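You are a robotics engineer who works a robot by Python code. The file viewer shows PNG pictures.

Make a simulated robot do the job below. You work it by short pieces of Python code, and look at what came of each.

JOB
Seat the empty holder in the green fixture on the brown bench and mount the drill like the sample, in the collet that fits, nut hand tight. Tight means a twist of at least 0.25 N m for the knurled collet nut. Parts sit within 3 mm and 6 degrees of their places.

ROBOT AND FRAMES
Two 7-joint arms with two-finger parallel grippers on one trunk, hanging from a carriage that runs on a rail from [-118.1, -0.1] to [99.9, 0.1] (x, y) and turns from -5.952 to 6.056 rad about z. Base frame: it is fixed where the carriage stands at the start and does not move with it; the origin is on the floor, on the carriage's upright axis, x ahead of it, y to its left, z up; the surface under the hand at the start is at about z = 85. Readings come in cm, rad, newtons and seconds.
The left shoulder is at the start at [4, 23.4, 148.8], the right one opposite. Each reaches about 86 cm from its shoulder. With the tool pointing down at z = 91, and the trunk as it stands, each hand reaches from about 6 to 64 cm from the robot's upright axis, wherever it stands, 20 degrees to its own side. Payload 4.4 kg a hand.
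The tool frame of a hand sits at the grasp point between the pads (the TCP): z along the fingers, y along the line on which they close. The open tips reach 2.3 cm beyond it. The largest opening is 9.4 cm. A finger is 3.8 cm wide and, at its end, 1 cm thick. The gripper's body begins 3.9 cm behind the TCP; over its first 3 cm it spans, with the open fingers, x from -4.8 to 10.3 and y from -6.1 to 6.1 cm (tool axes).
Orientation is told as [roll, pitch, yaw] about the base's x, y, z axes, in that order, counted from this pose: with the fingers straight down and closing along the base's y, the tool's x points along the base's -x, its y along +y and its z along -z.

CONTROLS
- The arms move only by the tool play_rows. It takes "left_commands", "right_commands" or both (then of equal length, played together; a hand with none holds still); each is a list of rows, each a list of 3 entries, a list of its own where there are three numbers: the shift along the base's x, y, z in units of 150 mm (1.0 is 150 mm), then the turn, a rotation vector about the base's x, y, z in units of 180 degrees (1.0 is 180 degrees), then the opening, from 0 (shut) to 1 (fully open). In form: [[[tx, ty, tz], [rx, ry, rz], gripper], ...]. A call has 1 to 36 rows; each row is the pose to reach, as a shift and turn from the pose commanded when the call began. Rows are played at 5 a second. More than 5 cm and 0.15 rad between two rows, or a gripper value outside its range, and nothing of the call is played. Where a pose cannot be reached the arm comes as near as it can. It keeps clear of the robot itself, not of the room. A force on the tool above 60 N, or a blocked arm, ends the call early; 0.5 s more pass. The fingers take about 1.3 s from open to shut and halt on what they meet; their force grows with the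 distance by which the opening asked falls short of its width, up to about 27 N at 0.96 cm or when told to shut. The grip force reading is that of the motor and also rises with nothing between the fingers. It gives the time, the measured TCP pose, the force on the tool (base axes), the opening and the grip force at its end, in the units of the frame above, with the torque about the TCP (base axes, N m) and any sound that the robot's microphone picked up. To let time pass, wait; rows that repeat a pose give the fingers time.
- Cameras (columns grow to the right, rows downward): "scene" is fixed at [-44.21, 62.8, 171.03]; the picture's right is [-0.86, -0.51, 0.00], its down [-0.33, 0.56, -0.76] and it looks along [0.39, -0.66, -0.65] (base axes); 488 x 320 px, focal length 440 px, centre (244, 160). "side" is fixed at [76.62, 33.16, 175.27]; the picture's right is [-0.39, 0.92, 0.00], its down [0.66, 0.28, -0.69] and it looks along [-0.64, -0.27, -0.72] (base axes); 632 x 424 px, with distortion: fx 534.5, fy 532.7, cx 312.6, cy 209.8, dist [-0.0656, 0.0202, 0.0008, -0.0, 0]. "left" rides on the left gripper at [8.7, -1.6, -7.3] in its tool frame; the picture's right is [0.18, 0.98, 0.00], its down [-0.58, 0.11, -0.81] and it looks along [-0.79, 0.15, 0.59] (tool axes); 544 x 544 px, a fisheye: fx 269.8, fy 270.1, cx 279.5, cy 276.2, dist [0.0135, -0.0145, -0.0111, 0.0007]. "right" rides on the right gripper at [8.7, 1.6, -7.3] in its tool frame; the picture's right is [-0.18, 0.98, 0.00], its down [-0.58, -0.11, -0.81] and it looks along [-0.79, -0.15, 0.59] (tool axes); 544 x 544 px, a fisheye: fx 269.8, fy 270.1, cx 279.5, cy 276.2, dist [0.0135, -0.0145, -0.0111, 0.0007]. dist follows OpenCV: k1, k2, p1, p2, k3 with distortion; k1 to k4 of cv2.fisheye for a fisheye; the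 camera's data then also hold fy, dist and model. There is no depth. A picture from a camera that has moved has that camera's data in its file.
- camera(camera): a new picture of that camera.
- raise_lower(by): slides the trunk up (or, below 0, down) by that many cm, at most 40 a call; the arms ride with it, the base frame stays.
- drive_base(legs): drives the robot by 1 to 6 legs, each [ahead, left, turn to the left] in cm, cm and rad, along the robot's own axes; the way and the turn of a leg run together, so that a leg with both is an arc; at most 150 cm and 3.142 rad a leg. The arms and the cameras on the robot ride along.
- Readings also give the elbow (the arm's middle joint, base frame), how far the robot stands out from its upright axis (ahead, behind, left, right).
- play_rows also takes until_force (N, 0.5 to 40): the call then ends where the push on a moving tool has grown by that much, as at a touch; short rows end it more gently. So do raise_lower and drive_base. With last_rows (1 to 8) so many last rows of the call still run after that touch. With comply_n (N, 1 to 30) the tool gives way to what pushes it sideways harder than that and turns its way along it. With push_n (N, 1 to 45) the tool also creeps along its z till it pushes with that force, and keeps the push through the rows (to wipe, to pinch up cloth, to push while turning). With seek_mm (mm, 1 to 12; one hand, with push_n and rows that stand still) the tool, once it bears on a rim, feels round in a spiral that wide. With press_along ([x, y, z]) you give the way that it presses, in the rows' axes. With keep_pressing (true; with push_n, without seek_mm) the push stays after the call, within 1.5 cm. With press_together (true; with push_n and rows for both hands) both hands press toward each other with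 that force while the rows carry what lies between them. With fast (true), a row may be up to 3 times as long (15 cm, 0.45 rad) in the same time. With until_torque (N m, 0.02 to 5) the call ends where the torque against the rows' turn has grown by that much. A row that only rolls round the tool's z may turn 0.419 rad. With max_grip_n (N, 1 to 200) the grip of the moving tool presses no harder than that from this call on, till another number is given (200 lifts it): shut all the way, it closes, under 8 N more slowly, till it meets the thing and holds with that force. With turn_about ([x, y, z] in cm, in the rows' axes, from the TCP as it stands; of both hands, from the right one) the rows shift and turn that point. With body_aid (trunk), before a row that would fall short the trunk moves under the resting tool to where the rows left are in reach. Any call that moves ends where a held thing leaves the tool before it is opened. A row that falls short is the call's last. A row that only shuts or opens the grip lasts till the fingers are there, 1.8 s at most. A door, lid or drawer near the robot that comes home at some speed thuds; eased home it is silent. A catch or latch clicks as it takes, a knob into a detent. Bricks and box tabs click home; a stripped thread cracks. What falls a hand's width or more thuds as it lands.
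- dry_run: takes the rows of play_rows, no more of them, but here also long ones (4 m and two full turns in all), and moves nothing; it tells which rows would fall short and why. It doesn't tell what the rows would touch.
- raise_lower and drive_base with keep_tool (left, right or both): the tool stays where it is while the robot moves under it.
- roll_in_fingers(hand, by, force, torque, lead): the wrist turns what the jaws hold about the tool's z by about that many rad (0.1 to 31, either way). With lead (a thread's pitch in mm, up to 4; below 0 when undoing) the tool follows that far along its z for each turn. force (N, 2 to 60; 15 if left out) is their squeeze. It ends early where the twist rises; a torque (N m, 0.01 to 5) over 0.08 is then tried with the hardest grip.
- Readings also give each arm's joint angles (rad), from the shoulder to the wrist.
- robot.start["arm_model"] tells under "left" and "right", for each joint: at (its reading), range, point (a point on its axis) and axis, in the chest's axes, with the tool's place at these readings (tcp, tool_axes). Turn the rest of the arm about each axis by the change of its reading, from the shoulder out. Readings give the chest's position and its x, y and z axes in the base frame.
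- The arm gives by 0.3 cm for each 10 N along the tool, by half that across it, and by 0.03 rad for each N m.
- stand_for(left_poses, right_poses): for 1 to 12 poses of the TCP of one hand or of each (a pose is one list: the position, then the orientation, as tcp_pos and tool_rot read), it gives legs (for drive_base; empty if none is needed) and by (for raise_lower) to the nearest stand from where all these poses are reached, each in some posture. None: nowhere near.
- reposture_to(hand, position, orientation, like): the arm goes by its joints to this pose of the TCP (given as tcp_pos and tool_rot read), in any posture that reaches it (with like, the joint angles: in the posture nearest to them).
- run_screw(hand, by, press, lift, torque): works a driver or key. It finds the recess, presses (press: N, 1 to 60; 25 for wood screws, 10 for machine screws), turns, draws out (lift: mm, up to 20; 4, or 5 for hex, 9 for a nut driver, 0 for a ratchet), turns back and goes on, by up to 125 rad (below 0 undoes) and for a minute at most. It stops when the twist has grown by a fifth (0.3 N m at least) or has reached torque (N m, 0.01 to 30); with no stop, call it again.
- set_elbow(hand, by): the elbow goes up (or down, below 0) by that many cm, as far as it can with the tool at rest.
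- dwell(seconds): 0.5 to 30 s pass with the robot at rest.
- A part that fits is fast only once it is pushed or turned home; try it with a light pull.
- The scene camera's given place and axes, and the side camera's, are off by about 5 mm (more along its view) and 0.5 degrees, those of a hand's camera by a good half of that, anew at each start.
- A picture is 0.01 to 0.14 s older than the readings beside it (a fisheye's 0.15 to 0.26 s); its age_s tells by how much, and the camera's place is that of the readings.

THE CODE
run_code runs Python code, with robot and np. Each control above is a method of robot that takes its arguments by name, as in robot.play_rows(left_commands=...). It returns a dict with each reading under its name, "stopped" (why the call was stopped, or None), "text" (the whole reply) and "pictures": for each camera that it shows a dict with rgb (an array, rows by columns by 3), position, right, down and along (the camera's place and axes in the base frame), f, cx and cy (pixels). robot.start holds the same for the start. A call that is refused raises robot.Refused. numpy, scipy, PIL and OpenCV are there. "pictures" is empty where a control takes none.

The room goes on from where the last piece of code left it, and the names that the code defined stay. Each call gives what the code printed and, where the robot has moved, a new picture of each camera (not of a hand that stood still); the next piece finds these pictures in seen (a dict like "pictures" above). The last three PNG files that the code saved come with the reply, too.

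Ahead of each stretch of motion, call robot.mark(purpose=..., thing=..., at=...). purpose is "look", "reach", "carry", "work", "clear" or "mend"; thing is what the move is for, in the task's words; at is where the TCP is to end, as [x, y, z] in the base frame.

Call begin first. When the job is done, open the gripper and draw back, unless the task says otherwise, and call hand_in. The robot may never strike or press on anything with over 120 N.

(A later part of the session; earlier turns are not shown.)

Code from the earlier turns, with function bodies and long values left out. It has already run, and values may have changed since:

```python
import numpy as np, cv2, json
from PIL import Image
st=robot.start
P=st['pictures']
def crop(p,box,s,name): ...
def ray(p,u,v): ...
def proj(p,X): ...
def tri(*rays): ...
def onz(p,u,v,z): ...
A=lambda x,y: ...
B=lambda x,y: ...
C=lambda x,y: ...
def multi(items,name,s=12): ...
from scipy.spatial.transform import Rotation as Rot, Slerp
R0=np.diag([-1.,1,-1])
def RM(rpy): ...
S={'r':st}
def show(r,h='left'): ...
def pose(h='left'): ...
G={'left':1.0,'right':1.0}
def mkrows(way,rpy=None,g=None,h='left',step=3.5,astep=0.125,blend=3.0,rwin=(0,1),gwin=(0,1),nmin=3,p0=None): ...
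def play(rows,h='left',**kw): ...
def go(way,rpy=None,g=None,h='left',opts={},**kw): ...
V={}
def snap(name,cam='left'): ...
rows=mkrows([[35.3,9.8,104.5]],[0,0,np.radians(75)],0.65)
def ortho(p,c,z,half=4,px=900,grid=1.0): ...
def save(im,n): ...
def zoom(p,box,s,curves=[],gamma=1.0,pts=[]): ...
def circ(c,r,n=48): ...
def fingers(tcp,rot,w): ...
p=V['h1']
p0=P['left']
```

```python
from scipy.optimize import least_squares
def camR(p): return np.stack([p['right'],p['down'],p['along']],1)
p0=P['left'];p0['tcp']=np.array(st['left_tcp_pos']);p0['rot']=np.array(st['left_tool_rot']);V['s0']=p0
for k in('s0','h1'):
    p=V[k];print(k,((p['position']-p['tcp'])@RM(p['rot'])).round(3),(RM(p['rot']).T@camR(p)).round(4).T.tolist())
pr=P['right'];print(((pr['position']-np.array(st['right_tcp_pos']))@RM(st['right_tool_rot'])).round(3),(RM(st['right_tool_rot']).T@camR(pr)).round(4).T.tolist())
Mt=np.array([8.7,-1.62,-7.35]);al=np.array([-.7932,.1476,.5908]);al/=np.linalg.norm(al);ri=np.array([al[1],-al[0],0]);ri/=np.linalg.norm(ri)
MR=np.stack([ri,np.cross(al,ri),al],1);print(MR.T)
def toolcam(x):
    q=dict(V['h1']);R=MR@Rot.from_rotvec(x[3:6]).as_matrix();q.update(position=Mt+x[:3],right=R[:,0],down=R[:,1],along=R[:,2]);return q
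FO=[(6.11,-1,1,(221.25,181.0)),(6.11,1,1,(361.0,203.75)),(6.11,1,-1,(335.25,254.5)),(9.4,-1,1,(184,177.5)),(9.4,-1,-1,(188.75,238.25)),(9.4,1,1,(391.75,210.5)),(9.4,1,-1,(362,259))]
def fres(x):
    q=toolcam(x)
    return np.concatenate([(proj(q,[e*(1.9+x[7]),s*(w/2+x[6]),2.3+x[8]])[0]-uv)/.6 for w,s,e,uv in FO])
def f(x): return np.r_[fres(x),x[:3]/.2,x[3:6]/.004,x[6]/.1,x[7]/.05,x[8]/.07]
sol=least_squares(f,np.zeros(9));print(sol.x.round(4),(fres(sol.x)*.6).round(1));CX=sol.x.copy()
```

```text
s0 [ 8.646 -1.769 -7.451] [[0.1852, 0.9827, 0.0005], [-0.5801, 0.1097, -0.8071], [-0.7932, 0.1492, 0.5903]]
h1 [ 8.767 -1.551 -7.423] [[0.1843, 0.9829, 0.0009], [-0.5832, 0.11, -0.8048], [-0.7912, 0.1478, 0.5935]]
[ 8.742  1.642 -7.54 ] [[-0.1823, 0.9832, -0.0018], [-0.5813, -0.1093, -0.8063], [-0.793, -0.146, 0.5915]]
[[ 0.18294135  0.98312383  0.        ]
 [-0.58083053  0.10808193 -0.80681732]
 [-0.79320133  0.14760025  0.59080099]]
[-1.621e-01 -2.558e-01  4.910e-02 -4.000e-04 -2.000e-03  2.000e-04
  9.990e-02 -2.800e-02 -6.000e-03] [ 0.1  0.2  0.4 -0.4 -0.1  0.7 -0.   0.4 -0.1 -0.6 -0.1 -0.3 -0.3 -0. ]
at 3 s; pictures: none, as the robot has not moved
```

```python
from scipy.ndimage import map_coordinates, gaussian_filter1d
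def toolpose(p):
    R=camR(p)@MR.T;u,_,vt=np.linalg.svd(R);R=u@vt
    t=np.array(p['position'])-R@Mt
    if 'tcp' in p:
        R2=RM(p['rot']);R=Rot.from_matrix([R,R2]).mean().as_matrix();t=(t+p['tcp'])/2
    return t,R
def corr(p,x=None):
    x=CX if x is None else x
    t,R=toolpose(p);q=dict(p);Rc=R@MR@Rot.from_rotvec(x[3:6]).as_matrix()
    q.update(position=t+R@(Mt+x[:3]),right=Rc[:,0],down=Rc[:,1],along=Rc[:,2]);return q
def fitc(p,c,r,arcs=[(0,360)],w=.15,sign=0,it=3,fixr=False,ch=None):
    img=np.asarray(p['rgb']).astype(float);c=np.array(c,float)
    a=np.radians(np.concatenate([np.arange(a0,a1,4) for a0,a1 in arcs]))
    for k in range(it):
        s=np.linspace(-w,w,41);rr=r+s
        X=np.stack([c[0]+np.outer(np.cos(a),rr),c[1]+np.outer(np.sin(a),rr),np.full((len(a),41),c[2])],-1)
        uv=proj(p,X.reshape(-1,3))
        I=np.stack([map_coordinates(img[...,j],[uv[:,1],uv[:,0]],order=3).reshape(len(a),41) for j in range(3)],-1)
        if ch is not None: I=(I@np.array(ch,float))[...,None]
        D=gaussian_filter1d(I,1.5,axis=1,order=1)
        g=np.linalg.norm(D,axis=2) if sign==0 else sign*D.mean(2)
        j=g.argmax(1);E=X[np.arange(len(a)),j]
        so=least_squares(lambda y:np.hypot(E[:,0]-y[0],E[:,1]-y[1])-(r if fixr else y[2]),[c[0],c[1],r],loss='cauchy',f_scale=.02)
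        c[:2]=so.x[:2];r=r if fixr else so.x[2];w=max(w*.7,.08)
    ok=np.abs(so.fun)<.04
    return dict(c=c,r=r,uv=proj(p,E[ok]),n=(int(ok.sum()),len(ok)),sd=float(so.fun[ok].std()))
def pc(n,d): print(n,d['c'].round(3),round(d['r'],3),d['n'],round(d['sd'],3))
q=corr(V['h1'])
im=np.hstack([ortho(q,(35.3,9.3),96.5,4,700),ortho(q,(35.3,9.3),92.0,4,700)]);save(im,'a.png')
o=fitc(q,(35.55,9.3,96.5),1.4,[(-20,200)],w=.25);pc('rim',o)
i=fitc(q,(35.55,9.3,96.5),1.1,w=.2,sign=1);pc('bore',i)
fl=fitc(q,(35.55,9.3,92),3.15,[(-30,50),(140,190)],w=.3);pc('flange',fl)
bp=fitc(q,(26.8,6.5,92),2.7,[(0,170)],w=.5);pc('pot',bp)
save(zoom(q,(220,20,440,190),6,pts=np.vstack([o['uv'],i['uv'],fl['uv'],bp['uv']])),'b.png')
```

```text
rim [35.629  9.254 96.5  ] 1.389 (55, 55) 0.016
bore [35.62   9.273 96.5  ] 1.11 (86, 90) 0.014
flange [35.62   9.213 92.   ] 3.144 (33, 33) 0.013
pot [26.945  6.29  92.   ] 2.987 (37, 43) 0.014
at 3 s; pictures: a.png, b.png
```

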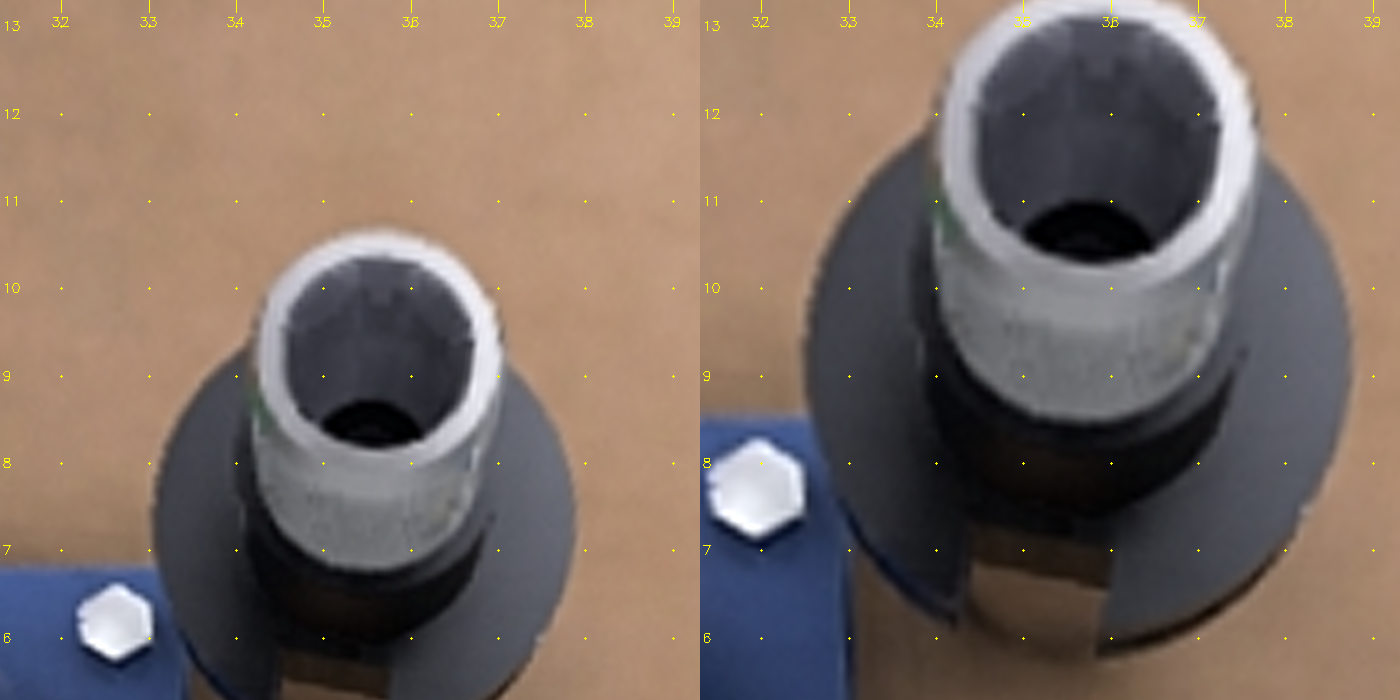

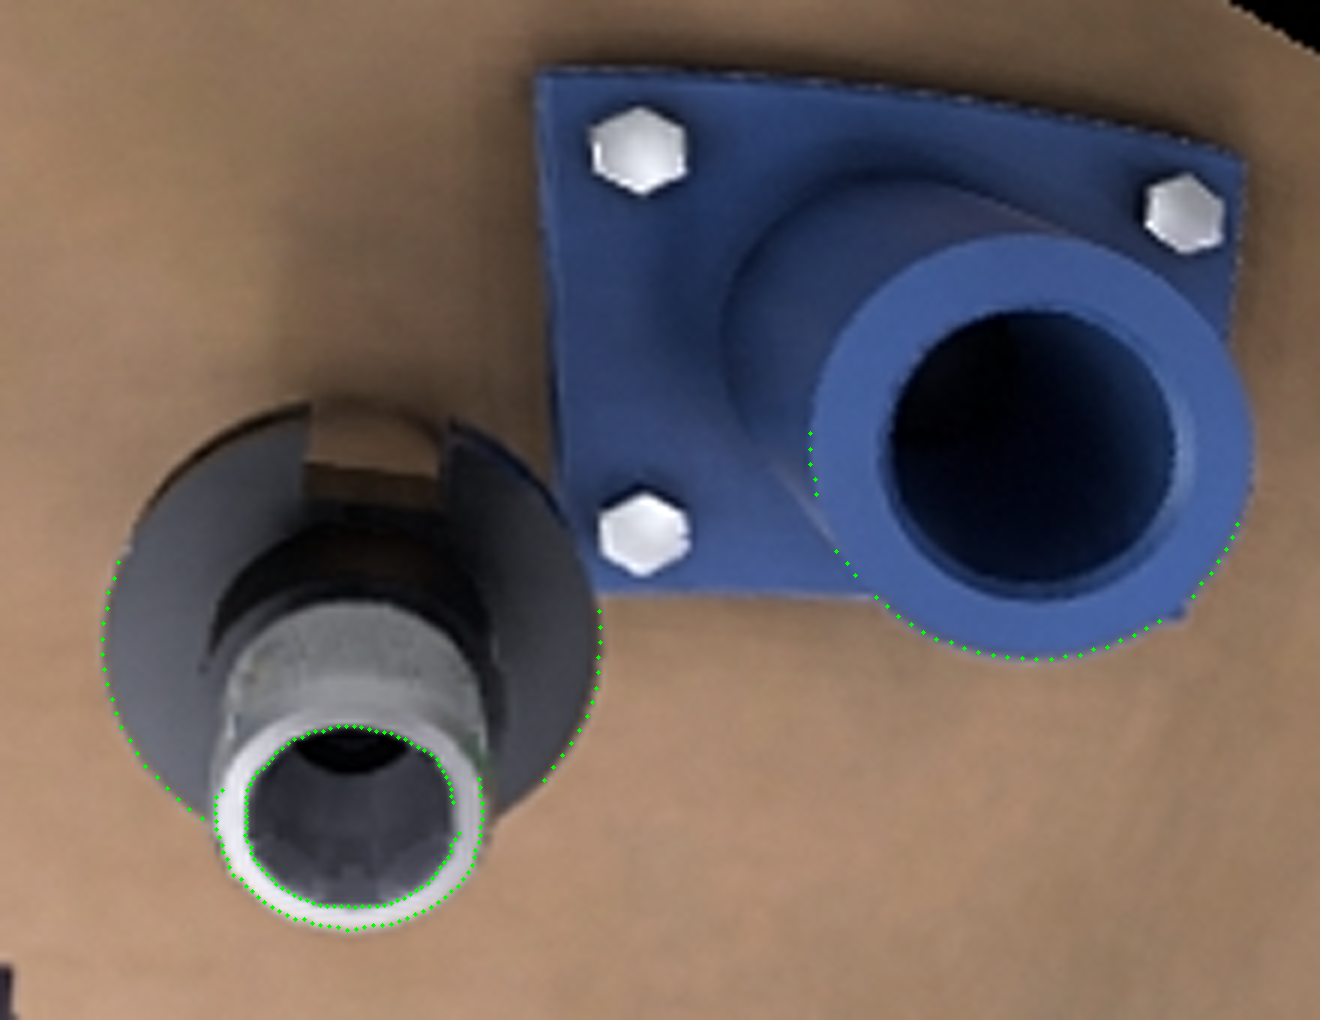

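```python
robot.mark(purpose='reach',thing='empty holder',at=[35.62,9.3,94.9])
r=go([[35.6,9.35,100.5],[35.62,9.3,94.9]],[0,0,np.radians(80)],0.55,step=2.0,p0=toolpose(V['h1'])[0],rwin=(0,.7))
p=snap('h2');q=corr(p);print(toolpose(p)[0])
o2=fitc(q,(35.62,9.3,96.4),1.4,[(-20,200)],w=.25);pc('rim',o2)
i2=fitc(q,o2['c'],1.11,w=.15,sign=1);pc('bore',i2)
save(np.hstack([ortho(q,(35.6,9.3),96.4,4,700),ortho(q,(35.6,9.3),92.0,4,700)]),'a.png')
```

```text
t 5.1 stop None | left pos [35.79, 9.54, 95.09] rot [-0.005, 0.002, 1.397] F [0.0, -0.8, 0.9] M [-0.02, 0.03, 0.04] w 5.19 g 0.1
   q [0.305, 0.396, -1.014, 1.696, 0.464, -1.524, 2.368] elbow [16.32, 35.4, 115.26] chest [-0.05, -0.01, 148.89]
    ["left joints allow a turn about the tool's z of: [6.283, -1.396]"]
[35.70691645  9.39519056 95.0436437 ]
rim [35.663  9.075 96.4  ] 1.48 (22, 55) 0.018
bore [35.577  9.148 96.4  ] 1.186 (45, 90) 0.023
at 5 s; pictures: scene, left, side, a.png
```

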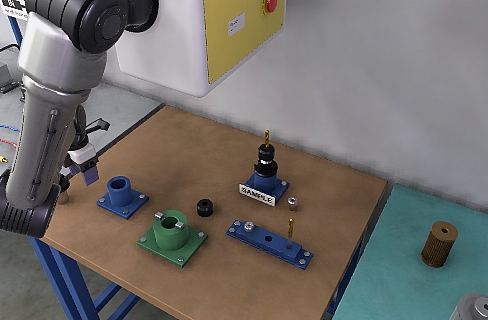

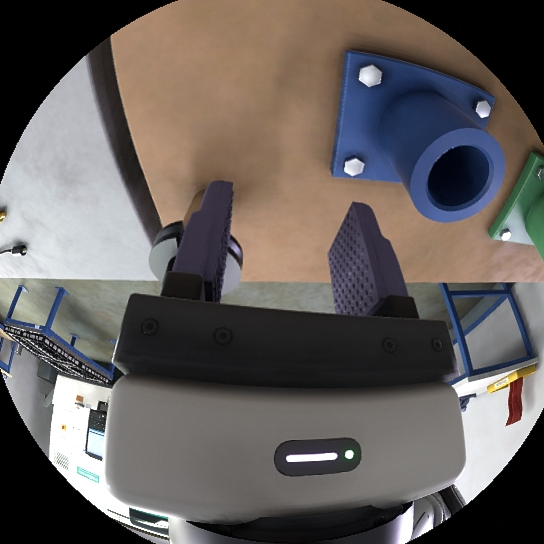

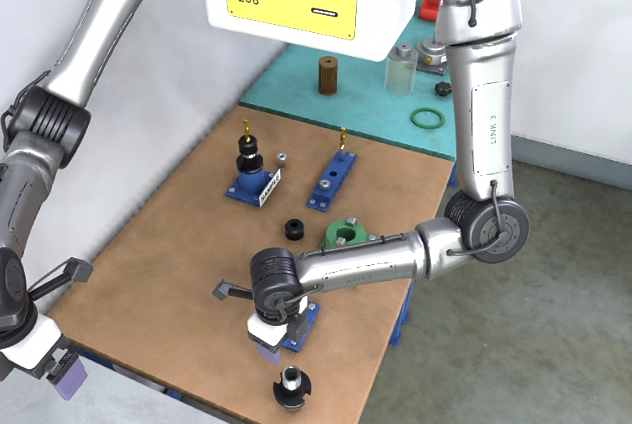

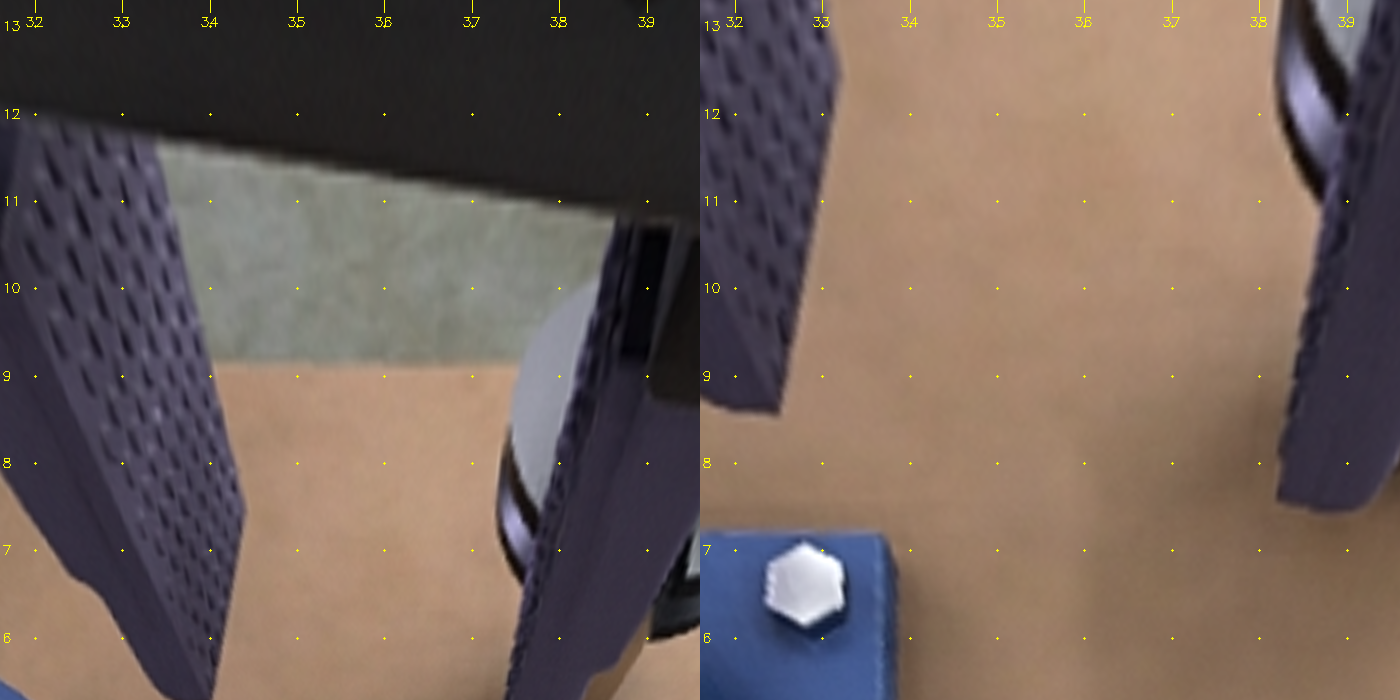

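```python
print(S['r']['text'])
sd=robot.camera(camera='side')['pictures']['side'];sc=robot.camera(camera='scene')['pictures']['scene']
save(zoom(sd,(240,320,340,424),9,gamma=.7),'a.png')
save(zoom(V['h2'],(130,160,280,320),6,gamma=.6),'b.png')
save(zoom(sc,(30,130,130,220),9,gamma=.7),'c.png')
print(np.abs(sd['rgb'].astype(float)-seen['side']['rgb'])[350:420,260:320].mean())
```

```text
time_s: 5.1
left_tcp_pos: [35.79, 9.54, 95.09]
left_tool_rot: [-0.005, 0.002, 1.397]
left_wrist_force: [0.0, -0.8, 0.9]
left_moment: [-0.02, 0.03, 0.04]
left_width: 5.19
left_grasp_force: 0.1
left_joint angles: [0.305, 0.396, -1.014, 1.696, 0.464, -1.524, 2.368]
left_elbow: [16.32, 35.4, 115.26]
right_tcp_pos: [61.17, -11.16, 114.47]
right_tool_rot: [-0.001, -0.001, 0.0]
right_wrist_force: [-0.1, -0.1, -0.5]
right_moment: [0.01, -0.02, -0.01]
right_width: 9.39
right_grasp_force: 0.0
right_joint angles: [0.869, 0.195, -0.782, 1.211, 0.695, -1.773, 0.632]
right_elbow: [33.85, -28.58, 126.79]
left joints allow a turn about the tool's z of: [6.283, -1.396]
trunk travel left (down, up): [-62.5, 14.5]
robot x, y, heading: [0.15, -0.17, -0.001]
stands out: [66.5, 9.4, 43.3, 36.9]
chest position: [-0.05, -0.01, 148.89]
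chest axes: [[1.0, 0.0, 0.0], [0.0, 1.0, 0.0], [0.0, 0.0, 1.0]]
0.895
at 5 s; pictures: a.png, b.png, c.png
```

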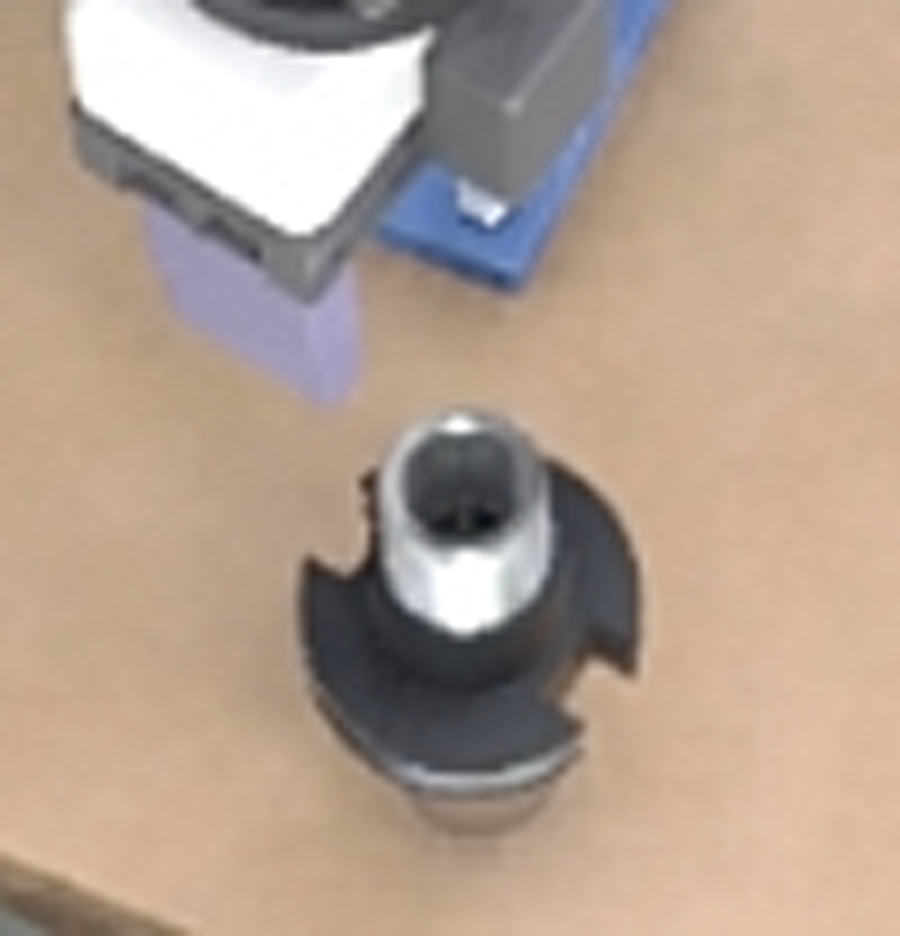

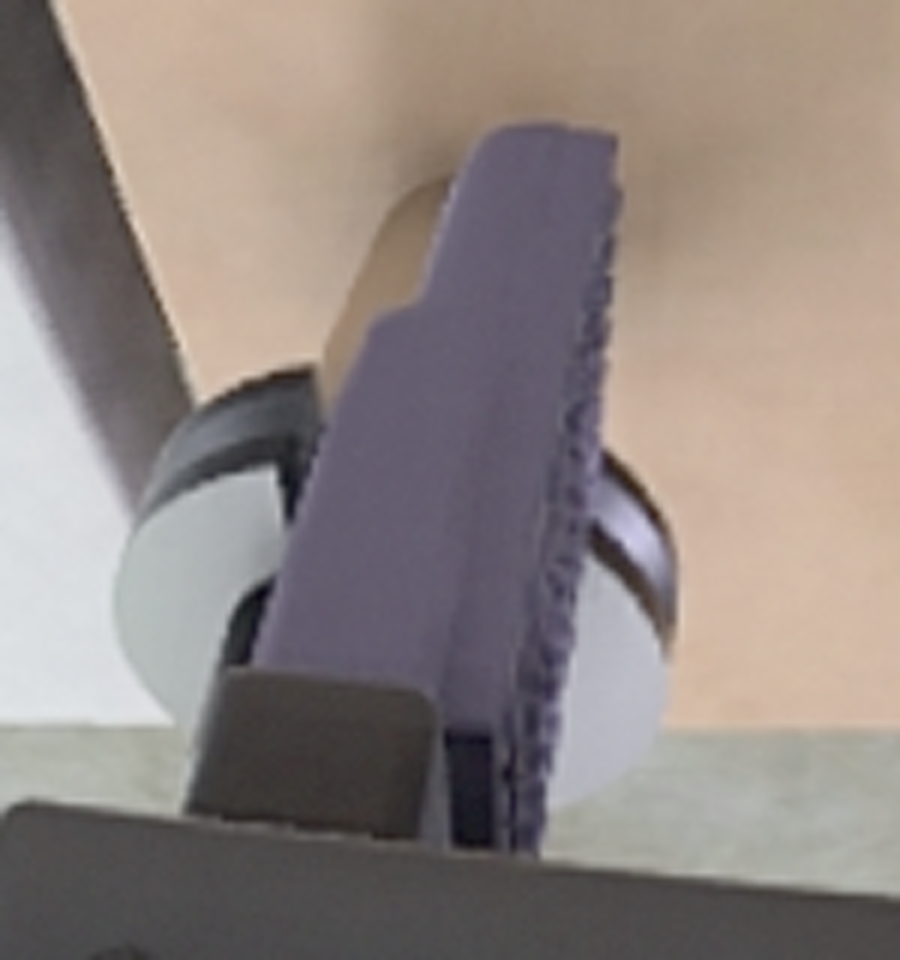

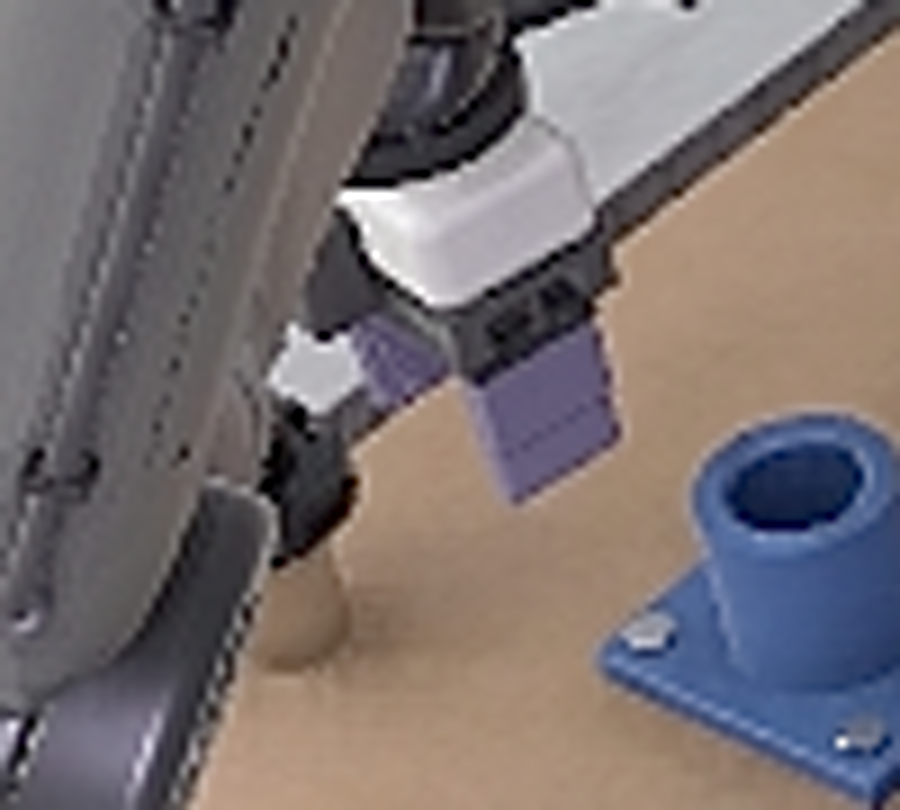

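```python
old=fitc(P['side'],onz(P['side'],*C(297,520),96.4),1.05,w=.3,sign=1);pc('old',old)
D=lambda x,y:(240+x/9-.5,320+y/9-.5)
new=fitc(sd,onz(sd,*D(463,485),96.4),1.05,w=.3,sign=1);pc('new',new)
off=np.array([35.62,9.3,96.4])-old['c'];print('off',off,'new',new['c']+off)
a=[onz(sd,*D(*u),92) for u in[(637,672),(582,725),(305,555),(365,480)]]
d=(a[0]+a[1]-a[2]-a[3])/2;print(np.degrees(np.arctan2(d[1],d[0])),np.mean(a,0)+off*[1,1,0])
q=corr(V['h2']);c=new['c']+off
fl=fitc(q,(c[0],c[1],92),3.15,[(-60,40),(130,190)],w=.5);pc('flange',fl)
bp2=fitc(q,(26.95,6.3,92),2.99,[(0,200)],w=.4);pc('pot',bp2)
save(np.hstack([ortho(q,c,92,5,700),ortho(sd,c-off,92,5,700)]),'a.png')
```

```text
old [35.092  9.446 96.4  ] 1.103 (68, 90) 0.017
new [41.393 14.37  96.4  ] 1.126 (41, 90) 0.02
off [ 0.52798007 -0.14645652  0.        ] new [41.92120338 14.22315726 96.4       ]
78.35734880717328 [41.96018967 14.37281097 92.        ]
flange [41.61  14.277 92.   ] 3.137 (32, 40) 0.017
pot [26.925  6.44  92.   ] 2.983 (47, 50) 0.014
at 5 s; pictures: a.png
```

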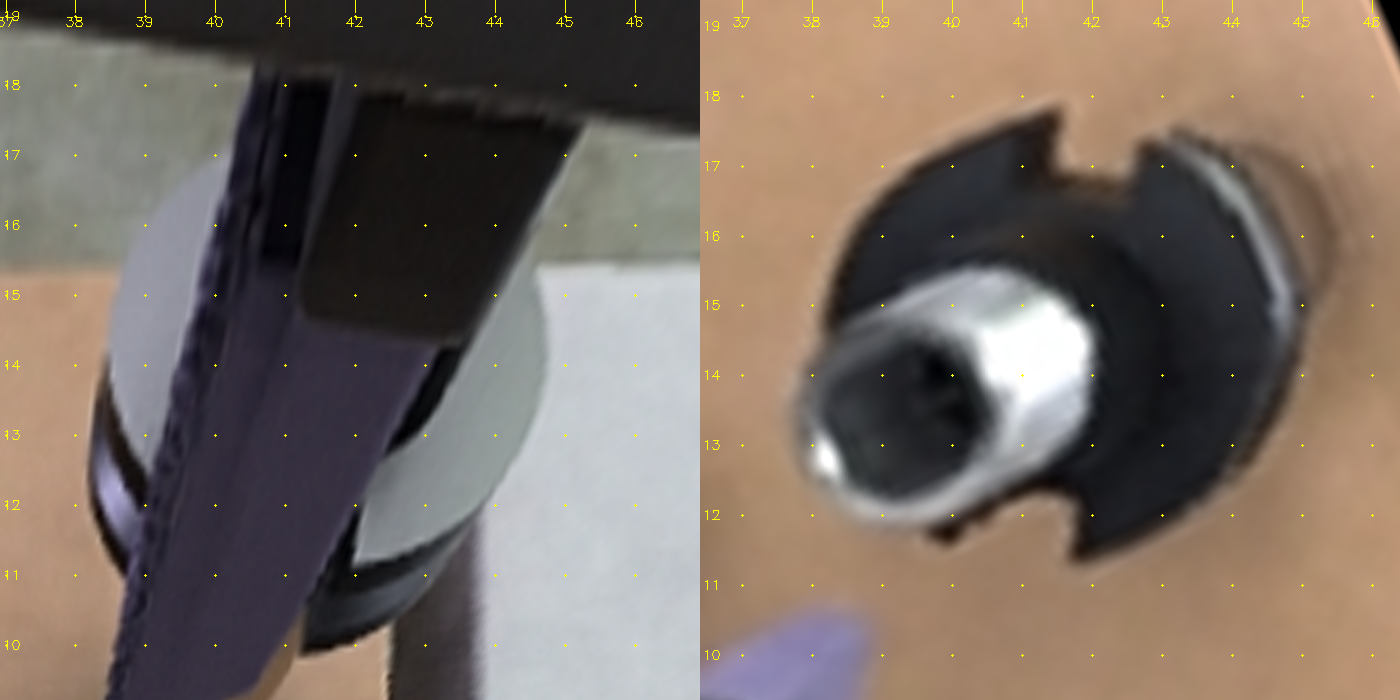

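```python
robot.mark(purpose='mend',thing='empty holder',at=[41.7,14.25,101.0])
r=go([[35.9,9.55,101.3],[41.7,14.25,101.0]],None,0.55,step=2.5,blend=2.0,p0=toolpose(V['h2'])[0])
p=snap('h3');q=corr(p);print(toolpose(p)[0])
o3=fitc(q,(41.7,14.25,96.4),1.4,[(-20,200)],w=.35);pc('rim',o3)
i3=fitc(q,o3['c'],1.11,w=.15,sign=1);pc('bore',i3)
fl3=fitc(q,(41.7,14.25,92),3.15,[(-30,40),(130,190)],w=.4);pc('flange',fl3)
save(np.hstack([ortho(q,(41.7,14.25),96.4,4,700),ortho(q,(41.7,14.25),92.0,4,700)]),'a.png')
```

```text
t 6.9 stop None | left pos [41.72, 14.34, 100.82] rot [-0.003, 0.002, 1.396] F [-0.5, 0.4, 0.1] M [-0.01, -0.03, 0.04] w 5.19 g 0.1
   q [0.421, 0.482, -0.929, 1.738, 0.62, -1.609, 2.286] elbow [19.7, 38.23, 118.2] chest [-0.04, -0.01, 148.91]
    ["left joints allow a turn about the tool's z of: [5.934, -1.571]"]
[ 41.68961643  14.252692   100.90567455]
rim [41.573 14.319 96.4  ] 1.25 (31, 55) 0.015
bore [41.706 14.394 96.4  ] 1.116 (85, 90) 0.012
flange [41.725 14.257 92.   ] 3.132 (32, 33) 0.013
at 7 s; pictures: scene, left, side, a.png
```

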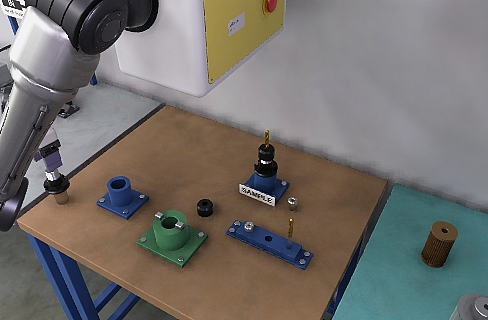

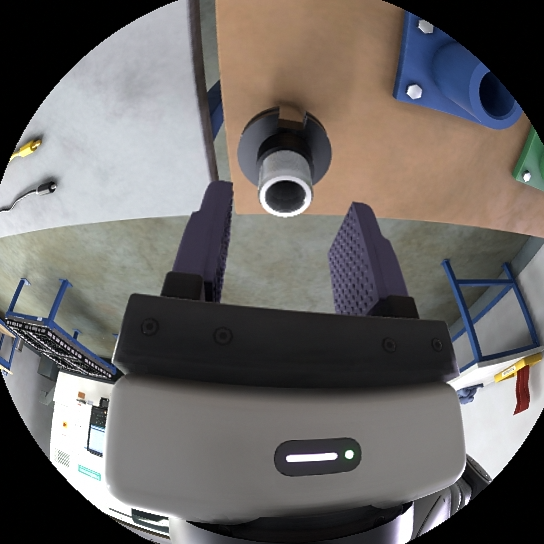

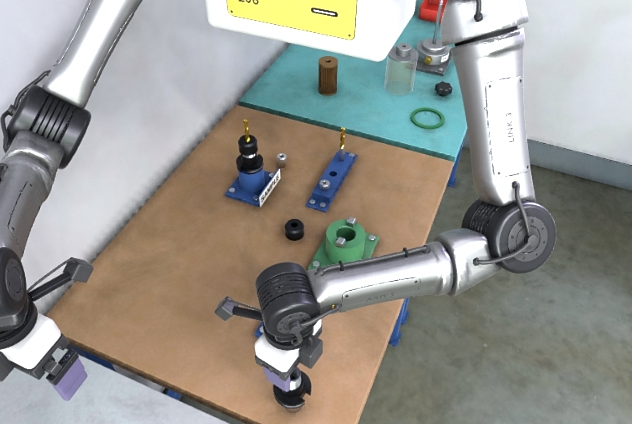

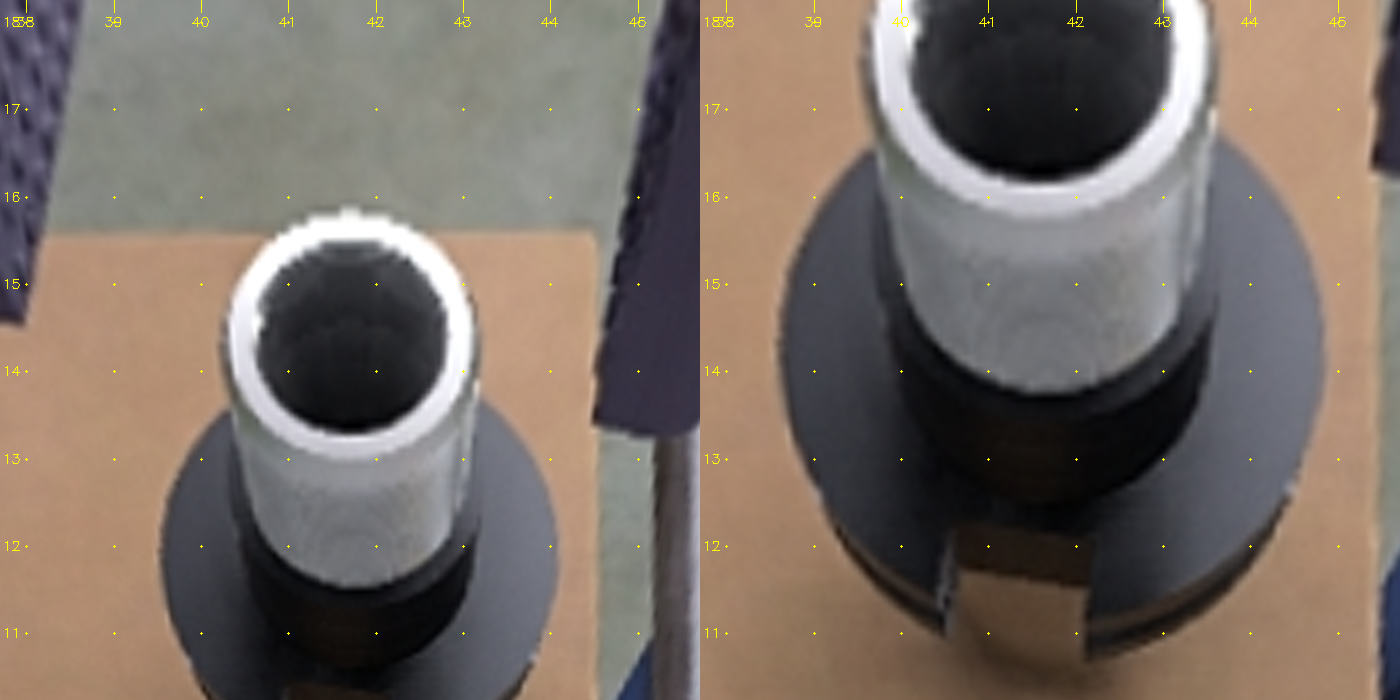

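```python
robot.mark(purpose='reach',thing='empty holder',at=[41.72,14.32,94.8])
r=go([[41.72,14.32,94.8]],[0,0,np.radians(83)],0.48,step=1.5,p0=toolpose(V['h3'])[0],rwin=(0,.7))
p=snap('h4');q=corr(p);print(toolpose(p)[0])
fl4=fitc(q,(41.72,14.3,92),3.14,[(200,240),(285,325)],w=.3,fixr=True);pc('flange',fl4)
save(zoom(q,(190,150,390,330),5,[circ((41.72,14.32,92),3.14),circ((41.72,14.32,96.4),1.4),circ((41.72,14.32,92),1.6),circ((41.72,14.32,94),1.6)],gamma=.7),'a.png')
```

```text
t 8.8 stop None | left pos [41.83, 14.3, 94.83] rot [0.0, 0.002, 1.447] F [-0.5, -0.7, 0.2] M [0.0, -0.02, -0.03] w 5.0 g 0.0
   q [0.379, 0.428, -0.935, 1.56, 0.559, -1.47, 2.267] elbow [18.73, 36.45, 116.83] chest [-0.05, -0.01, 148.91]
    ["left joints allow a turn about the tool's z of: [5.934, -1.396]"]
[41.746642   14.16196474 94.91878756]
flange [41.642 14.004 92.   ] 3.14 (10, 20) 0.018
at 9 s; pictures: scene, left, side, a.png
```

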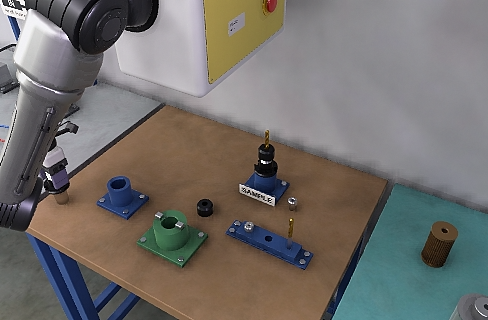

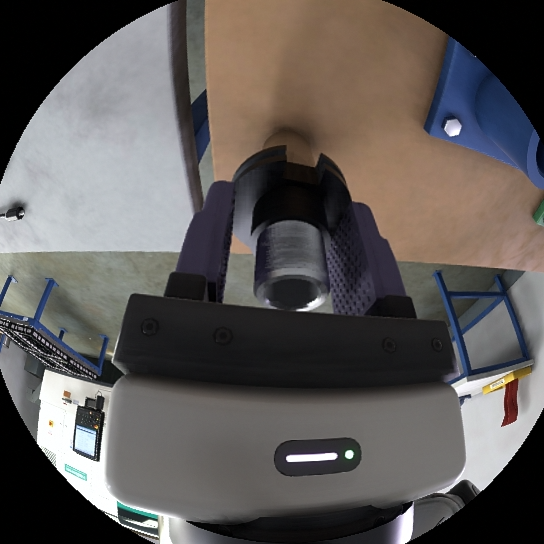

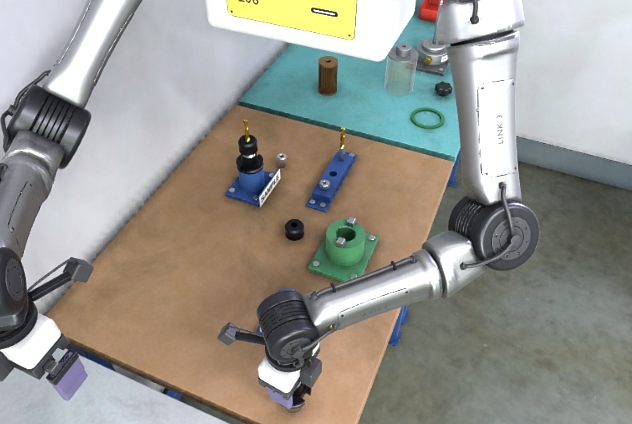

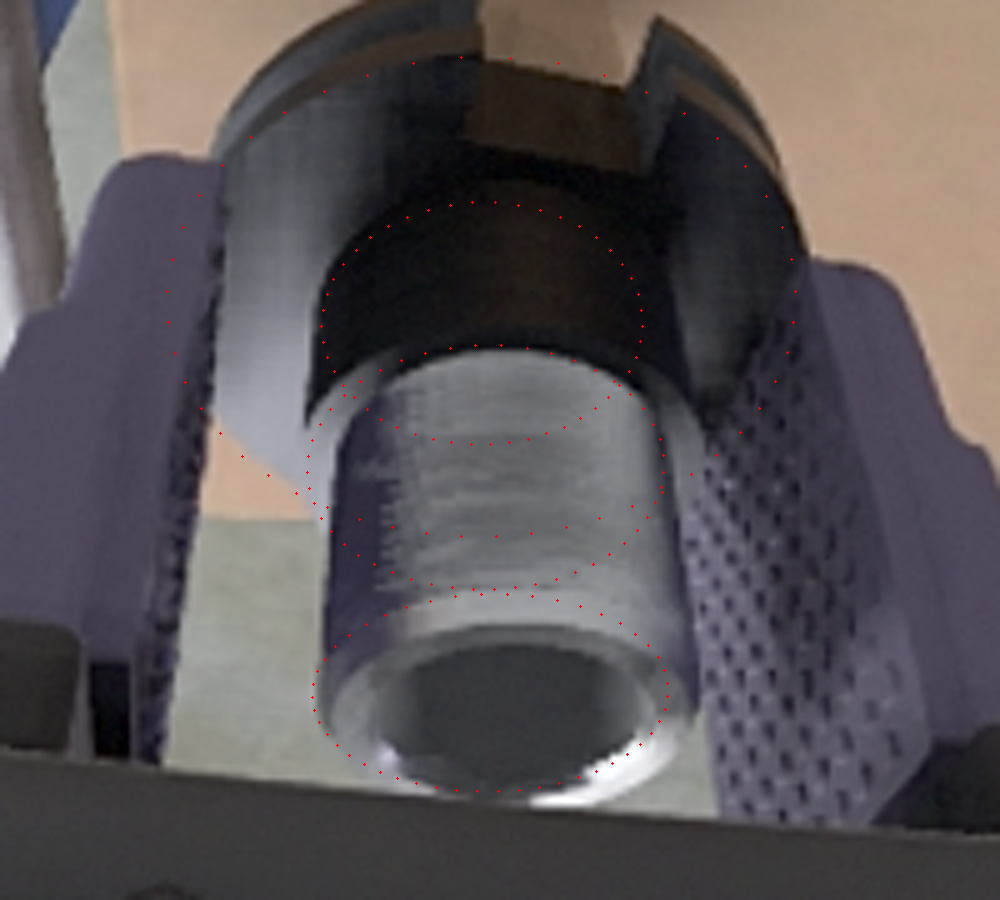

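```python
print('teal stand',onz(P['side'],435,55,87).round(1),onz(P['side'],401,85,85).round(1))
robot.mark(purpose='reach',thing='empty holder',at=[41.65,14.25,94.8])
sh=[-0.12/15,0,0]
r=play([[sh,[0,0,0],0.42],[sh,[0,0,0],0.0],[sh,[0,0,0],0.0]])
if 3.0<r['left_width']<4.0:
    robot.mark(purpose='carry',thing='empty holder',at=[47,10.7,106.5])
    x,_=pose()
    r=go([[x[0],x[1],101],[47,10.7,106.5]],[0,0,0],0.0,step=2.5,rwin=(.15,1))
    p=snap('h5');save(zoom(p,(190,100,390,330),4,gamma=.7),'a.png')
```

```text
teal stand [-81.5   9.1  87. ] [-63.1   3.3  85. ]
t 9.7 stop None | left pos [41.72, 14.34, 94.8] rot [0.0, 0.002, 1.447] F [-0.2, -0.8, 0.7] M [0.01, -0.02, 0.0] w 3.58 g 27.0
   q [0.375, 0.428, -0.935, 1.562, 0.557, -1.47, 2.269] elbow [18.68, 36.72, 117.0] chest [-0.06, -0.01, 148.91]
    ["left joints allow a turn about the tool's z of: [5.934, -1.396]"]
t 13.5 stop None | left pos [46.87, 10.68, 106.46] rot [0.001, -0.003, 0.005] F [-0.1, -0.4, -8.1] M [0.02, 0.04, -0.02] w 3.58 g 27.1
   q [0.768, 0.473, -1.21, 1.67, 0.871, -1.574, 1.066] elbow [29.12, 37.96, 124.47] chest [-0.08, -0.01, 148.84]
    ["left joints allow a turn about the tool's z of: [4.363, -2.793]"]
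at 13 s; pictures: scene, left, side, a.png
```

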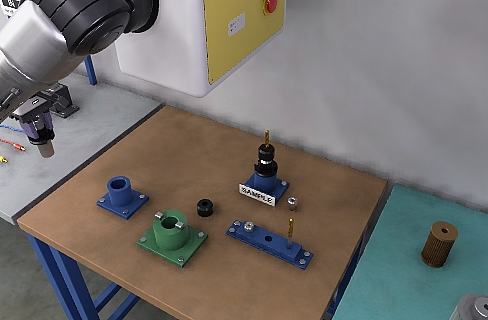

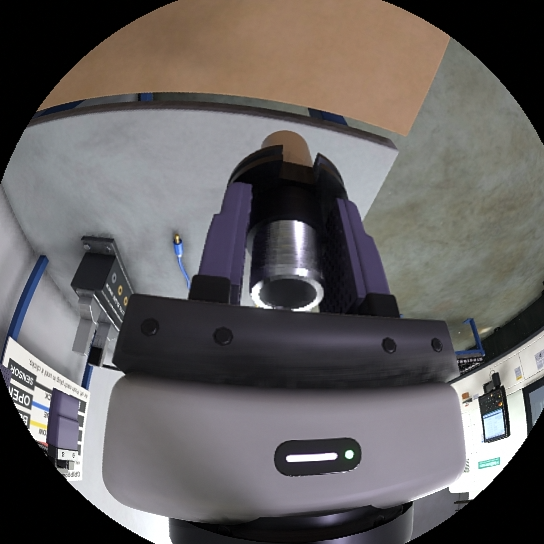

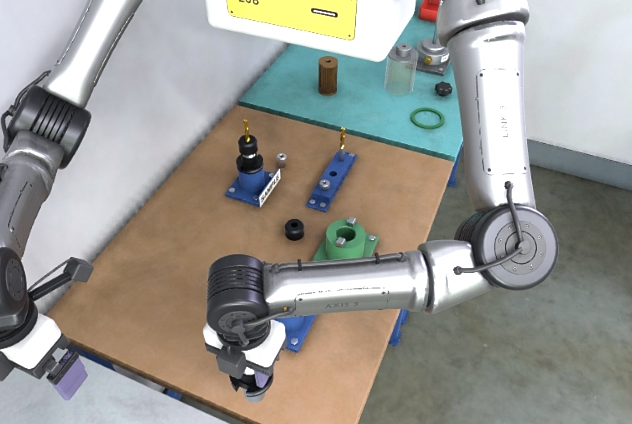

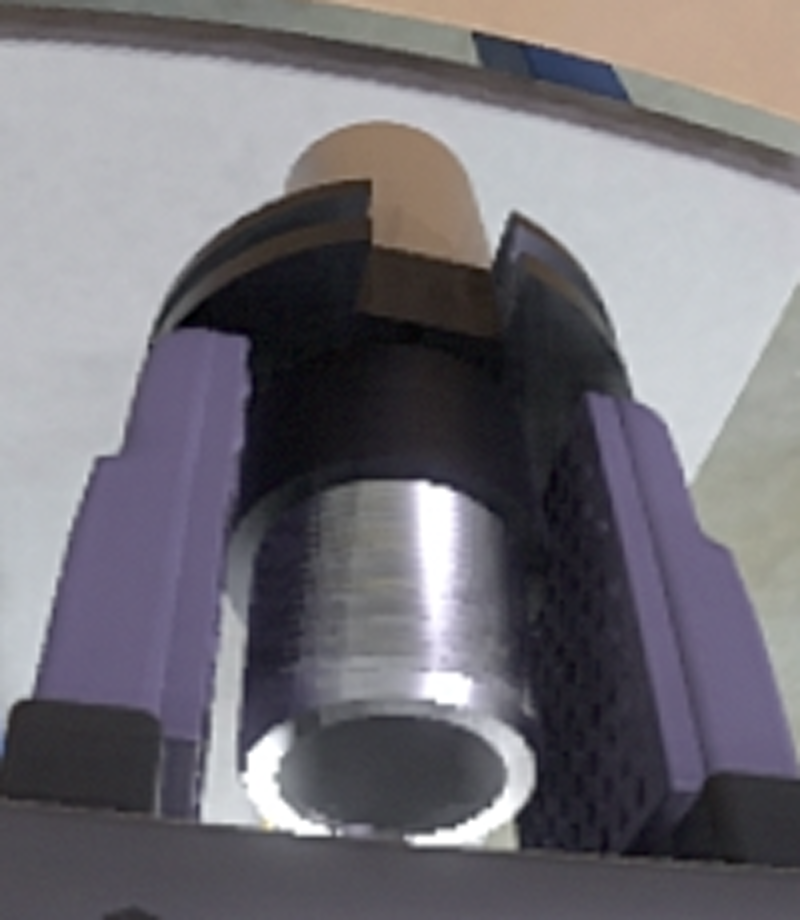

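```python
robot.mark(purpose='carry',thing='empty holder',at=[6.9,10.7,106.5])
r=robot.drive_base(legs=[[-40,0,0]]);show(r);print(r['robot x, y, heading'],r['right_tcp_pos'])
p=snap('f1');q=corr(p);print(toolpose(p))
save(ortho(q,(7,10.6),92,6,900),'a.png')
save(zoom(p,(170,40,410,240),5,gamma=.8),'b.png')
```

```text
t 16.3 stop None | left pos [6.39, 10.94, 106.59] rot [0.001, -0.001, 0.014] F [0.1, 0.6, -8.5] M [0.02, 0.01, -0.01] w 3.58 g 27.3
   q [0.768, 0.473, -1.208, 1.67, 0.871, -1.574, 1.068] elbow [-11.56, 38.27, 124.44] chest [-40.22, -0.09, 148.78]
[-40.57, -0.51, 0.006] [20.95, -10.79, 114.45]
(array([  6.29184909,  10.89457068, 106.64307033]), array([[-9.99901298e-01, -1.40461957e-02,  3.15535377e-04],
       [-1.40461067e-02,  9.99901309e-01,  2.82505789e-04],
       [-3.19472368e-04,  2.78045862e-04, -9.99999910e-01]]))
at 16 s; pictures: scene, right, left, side, a.png, b.png
```

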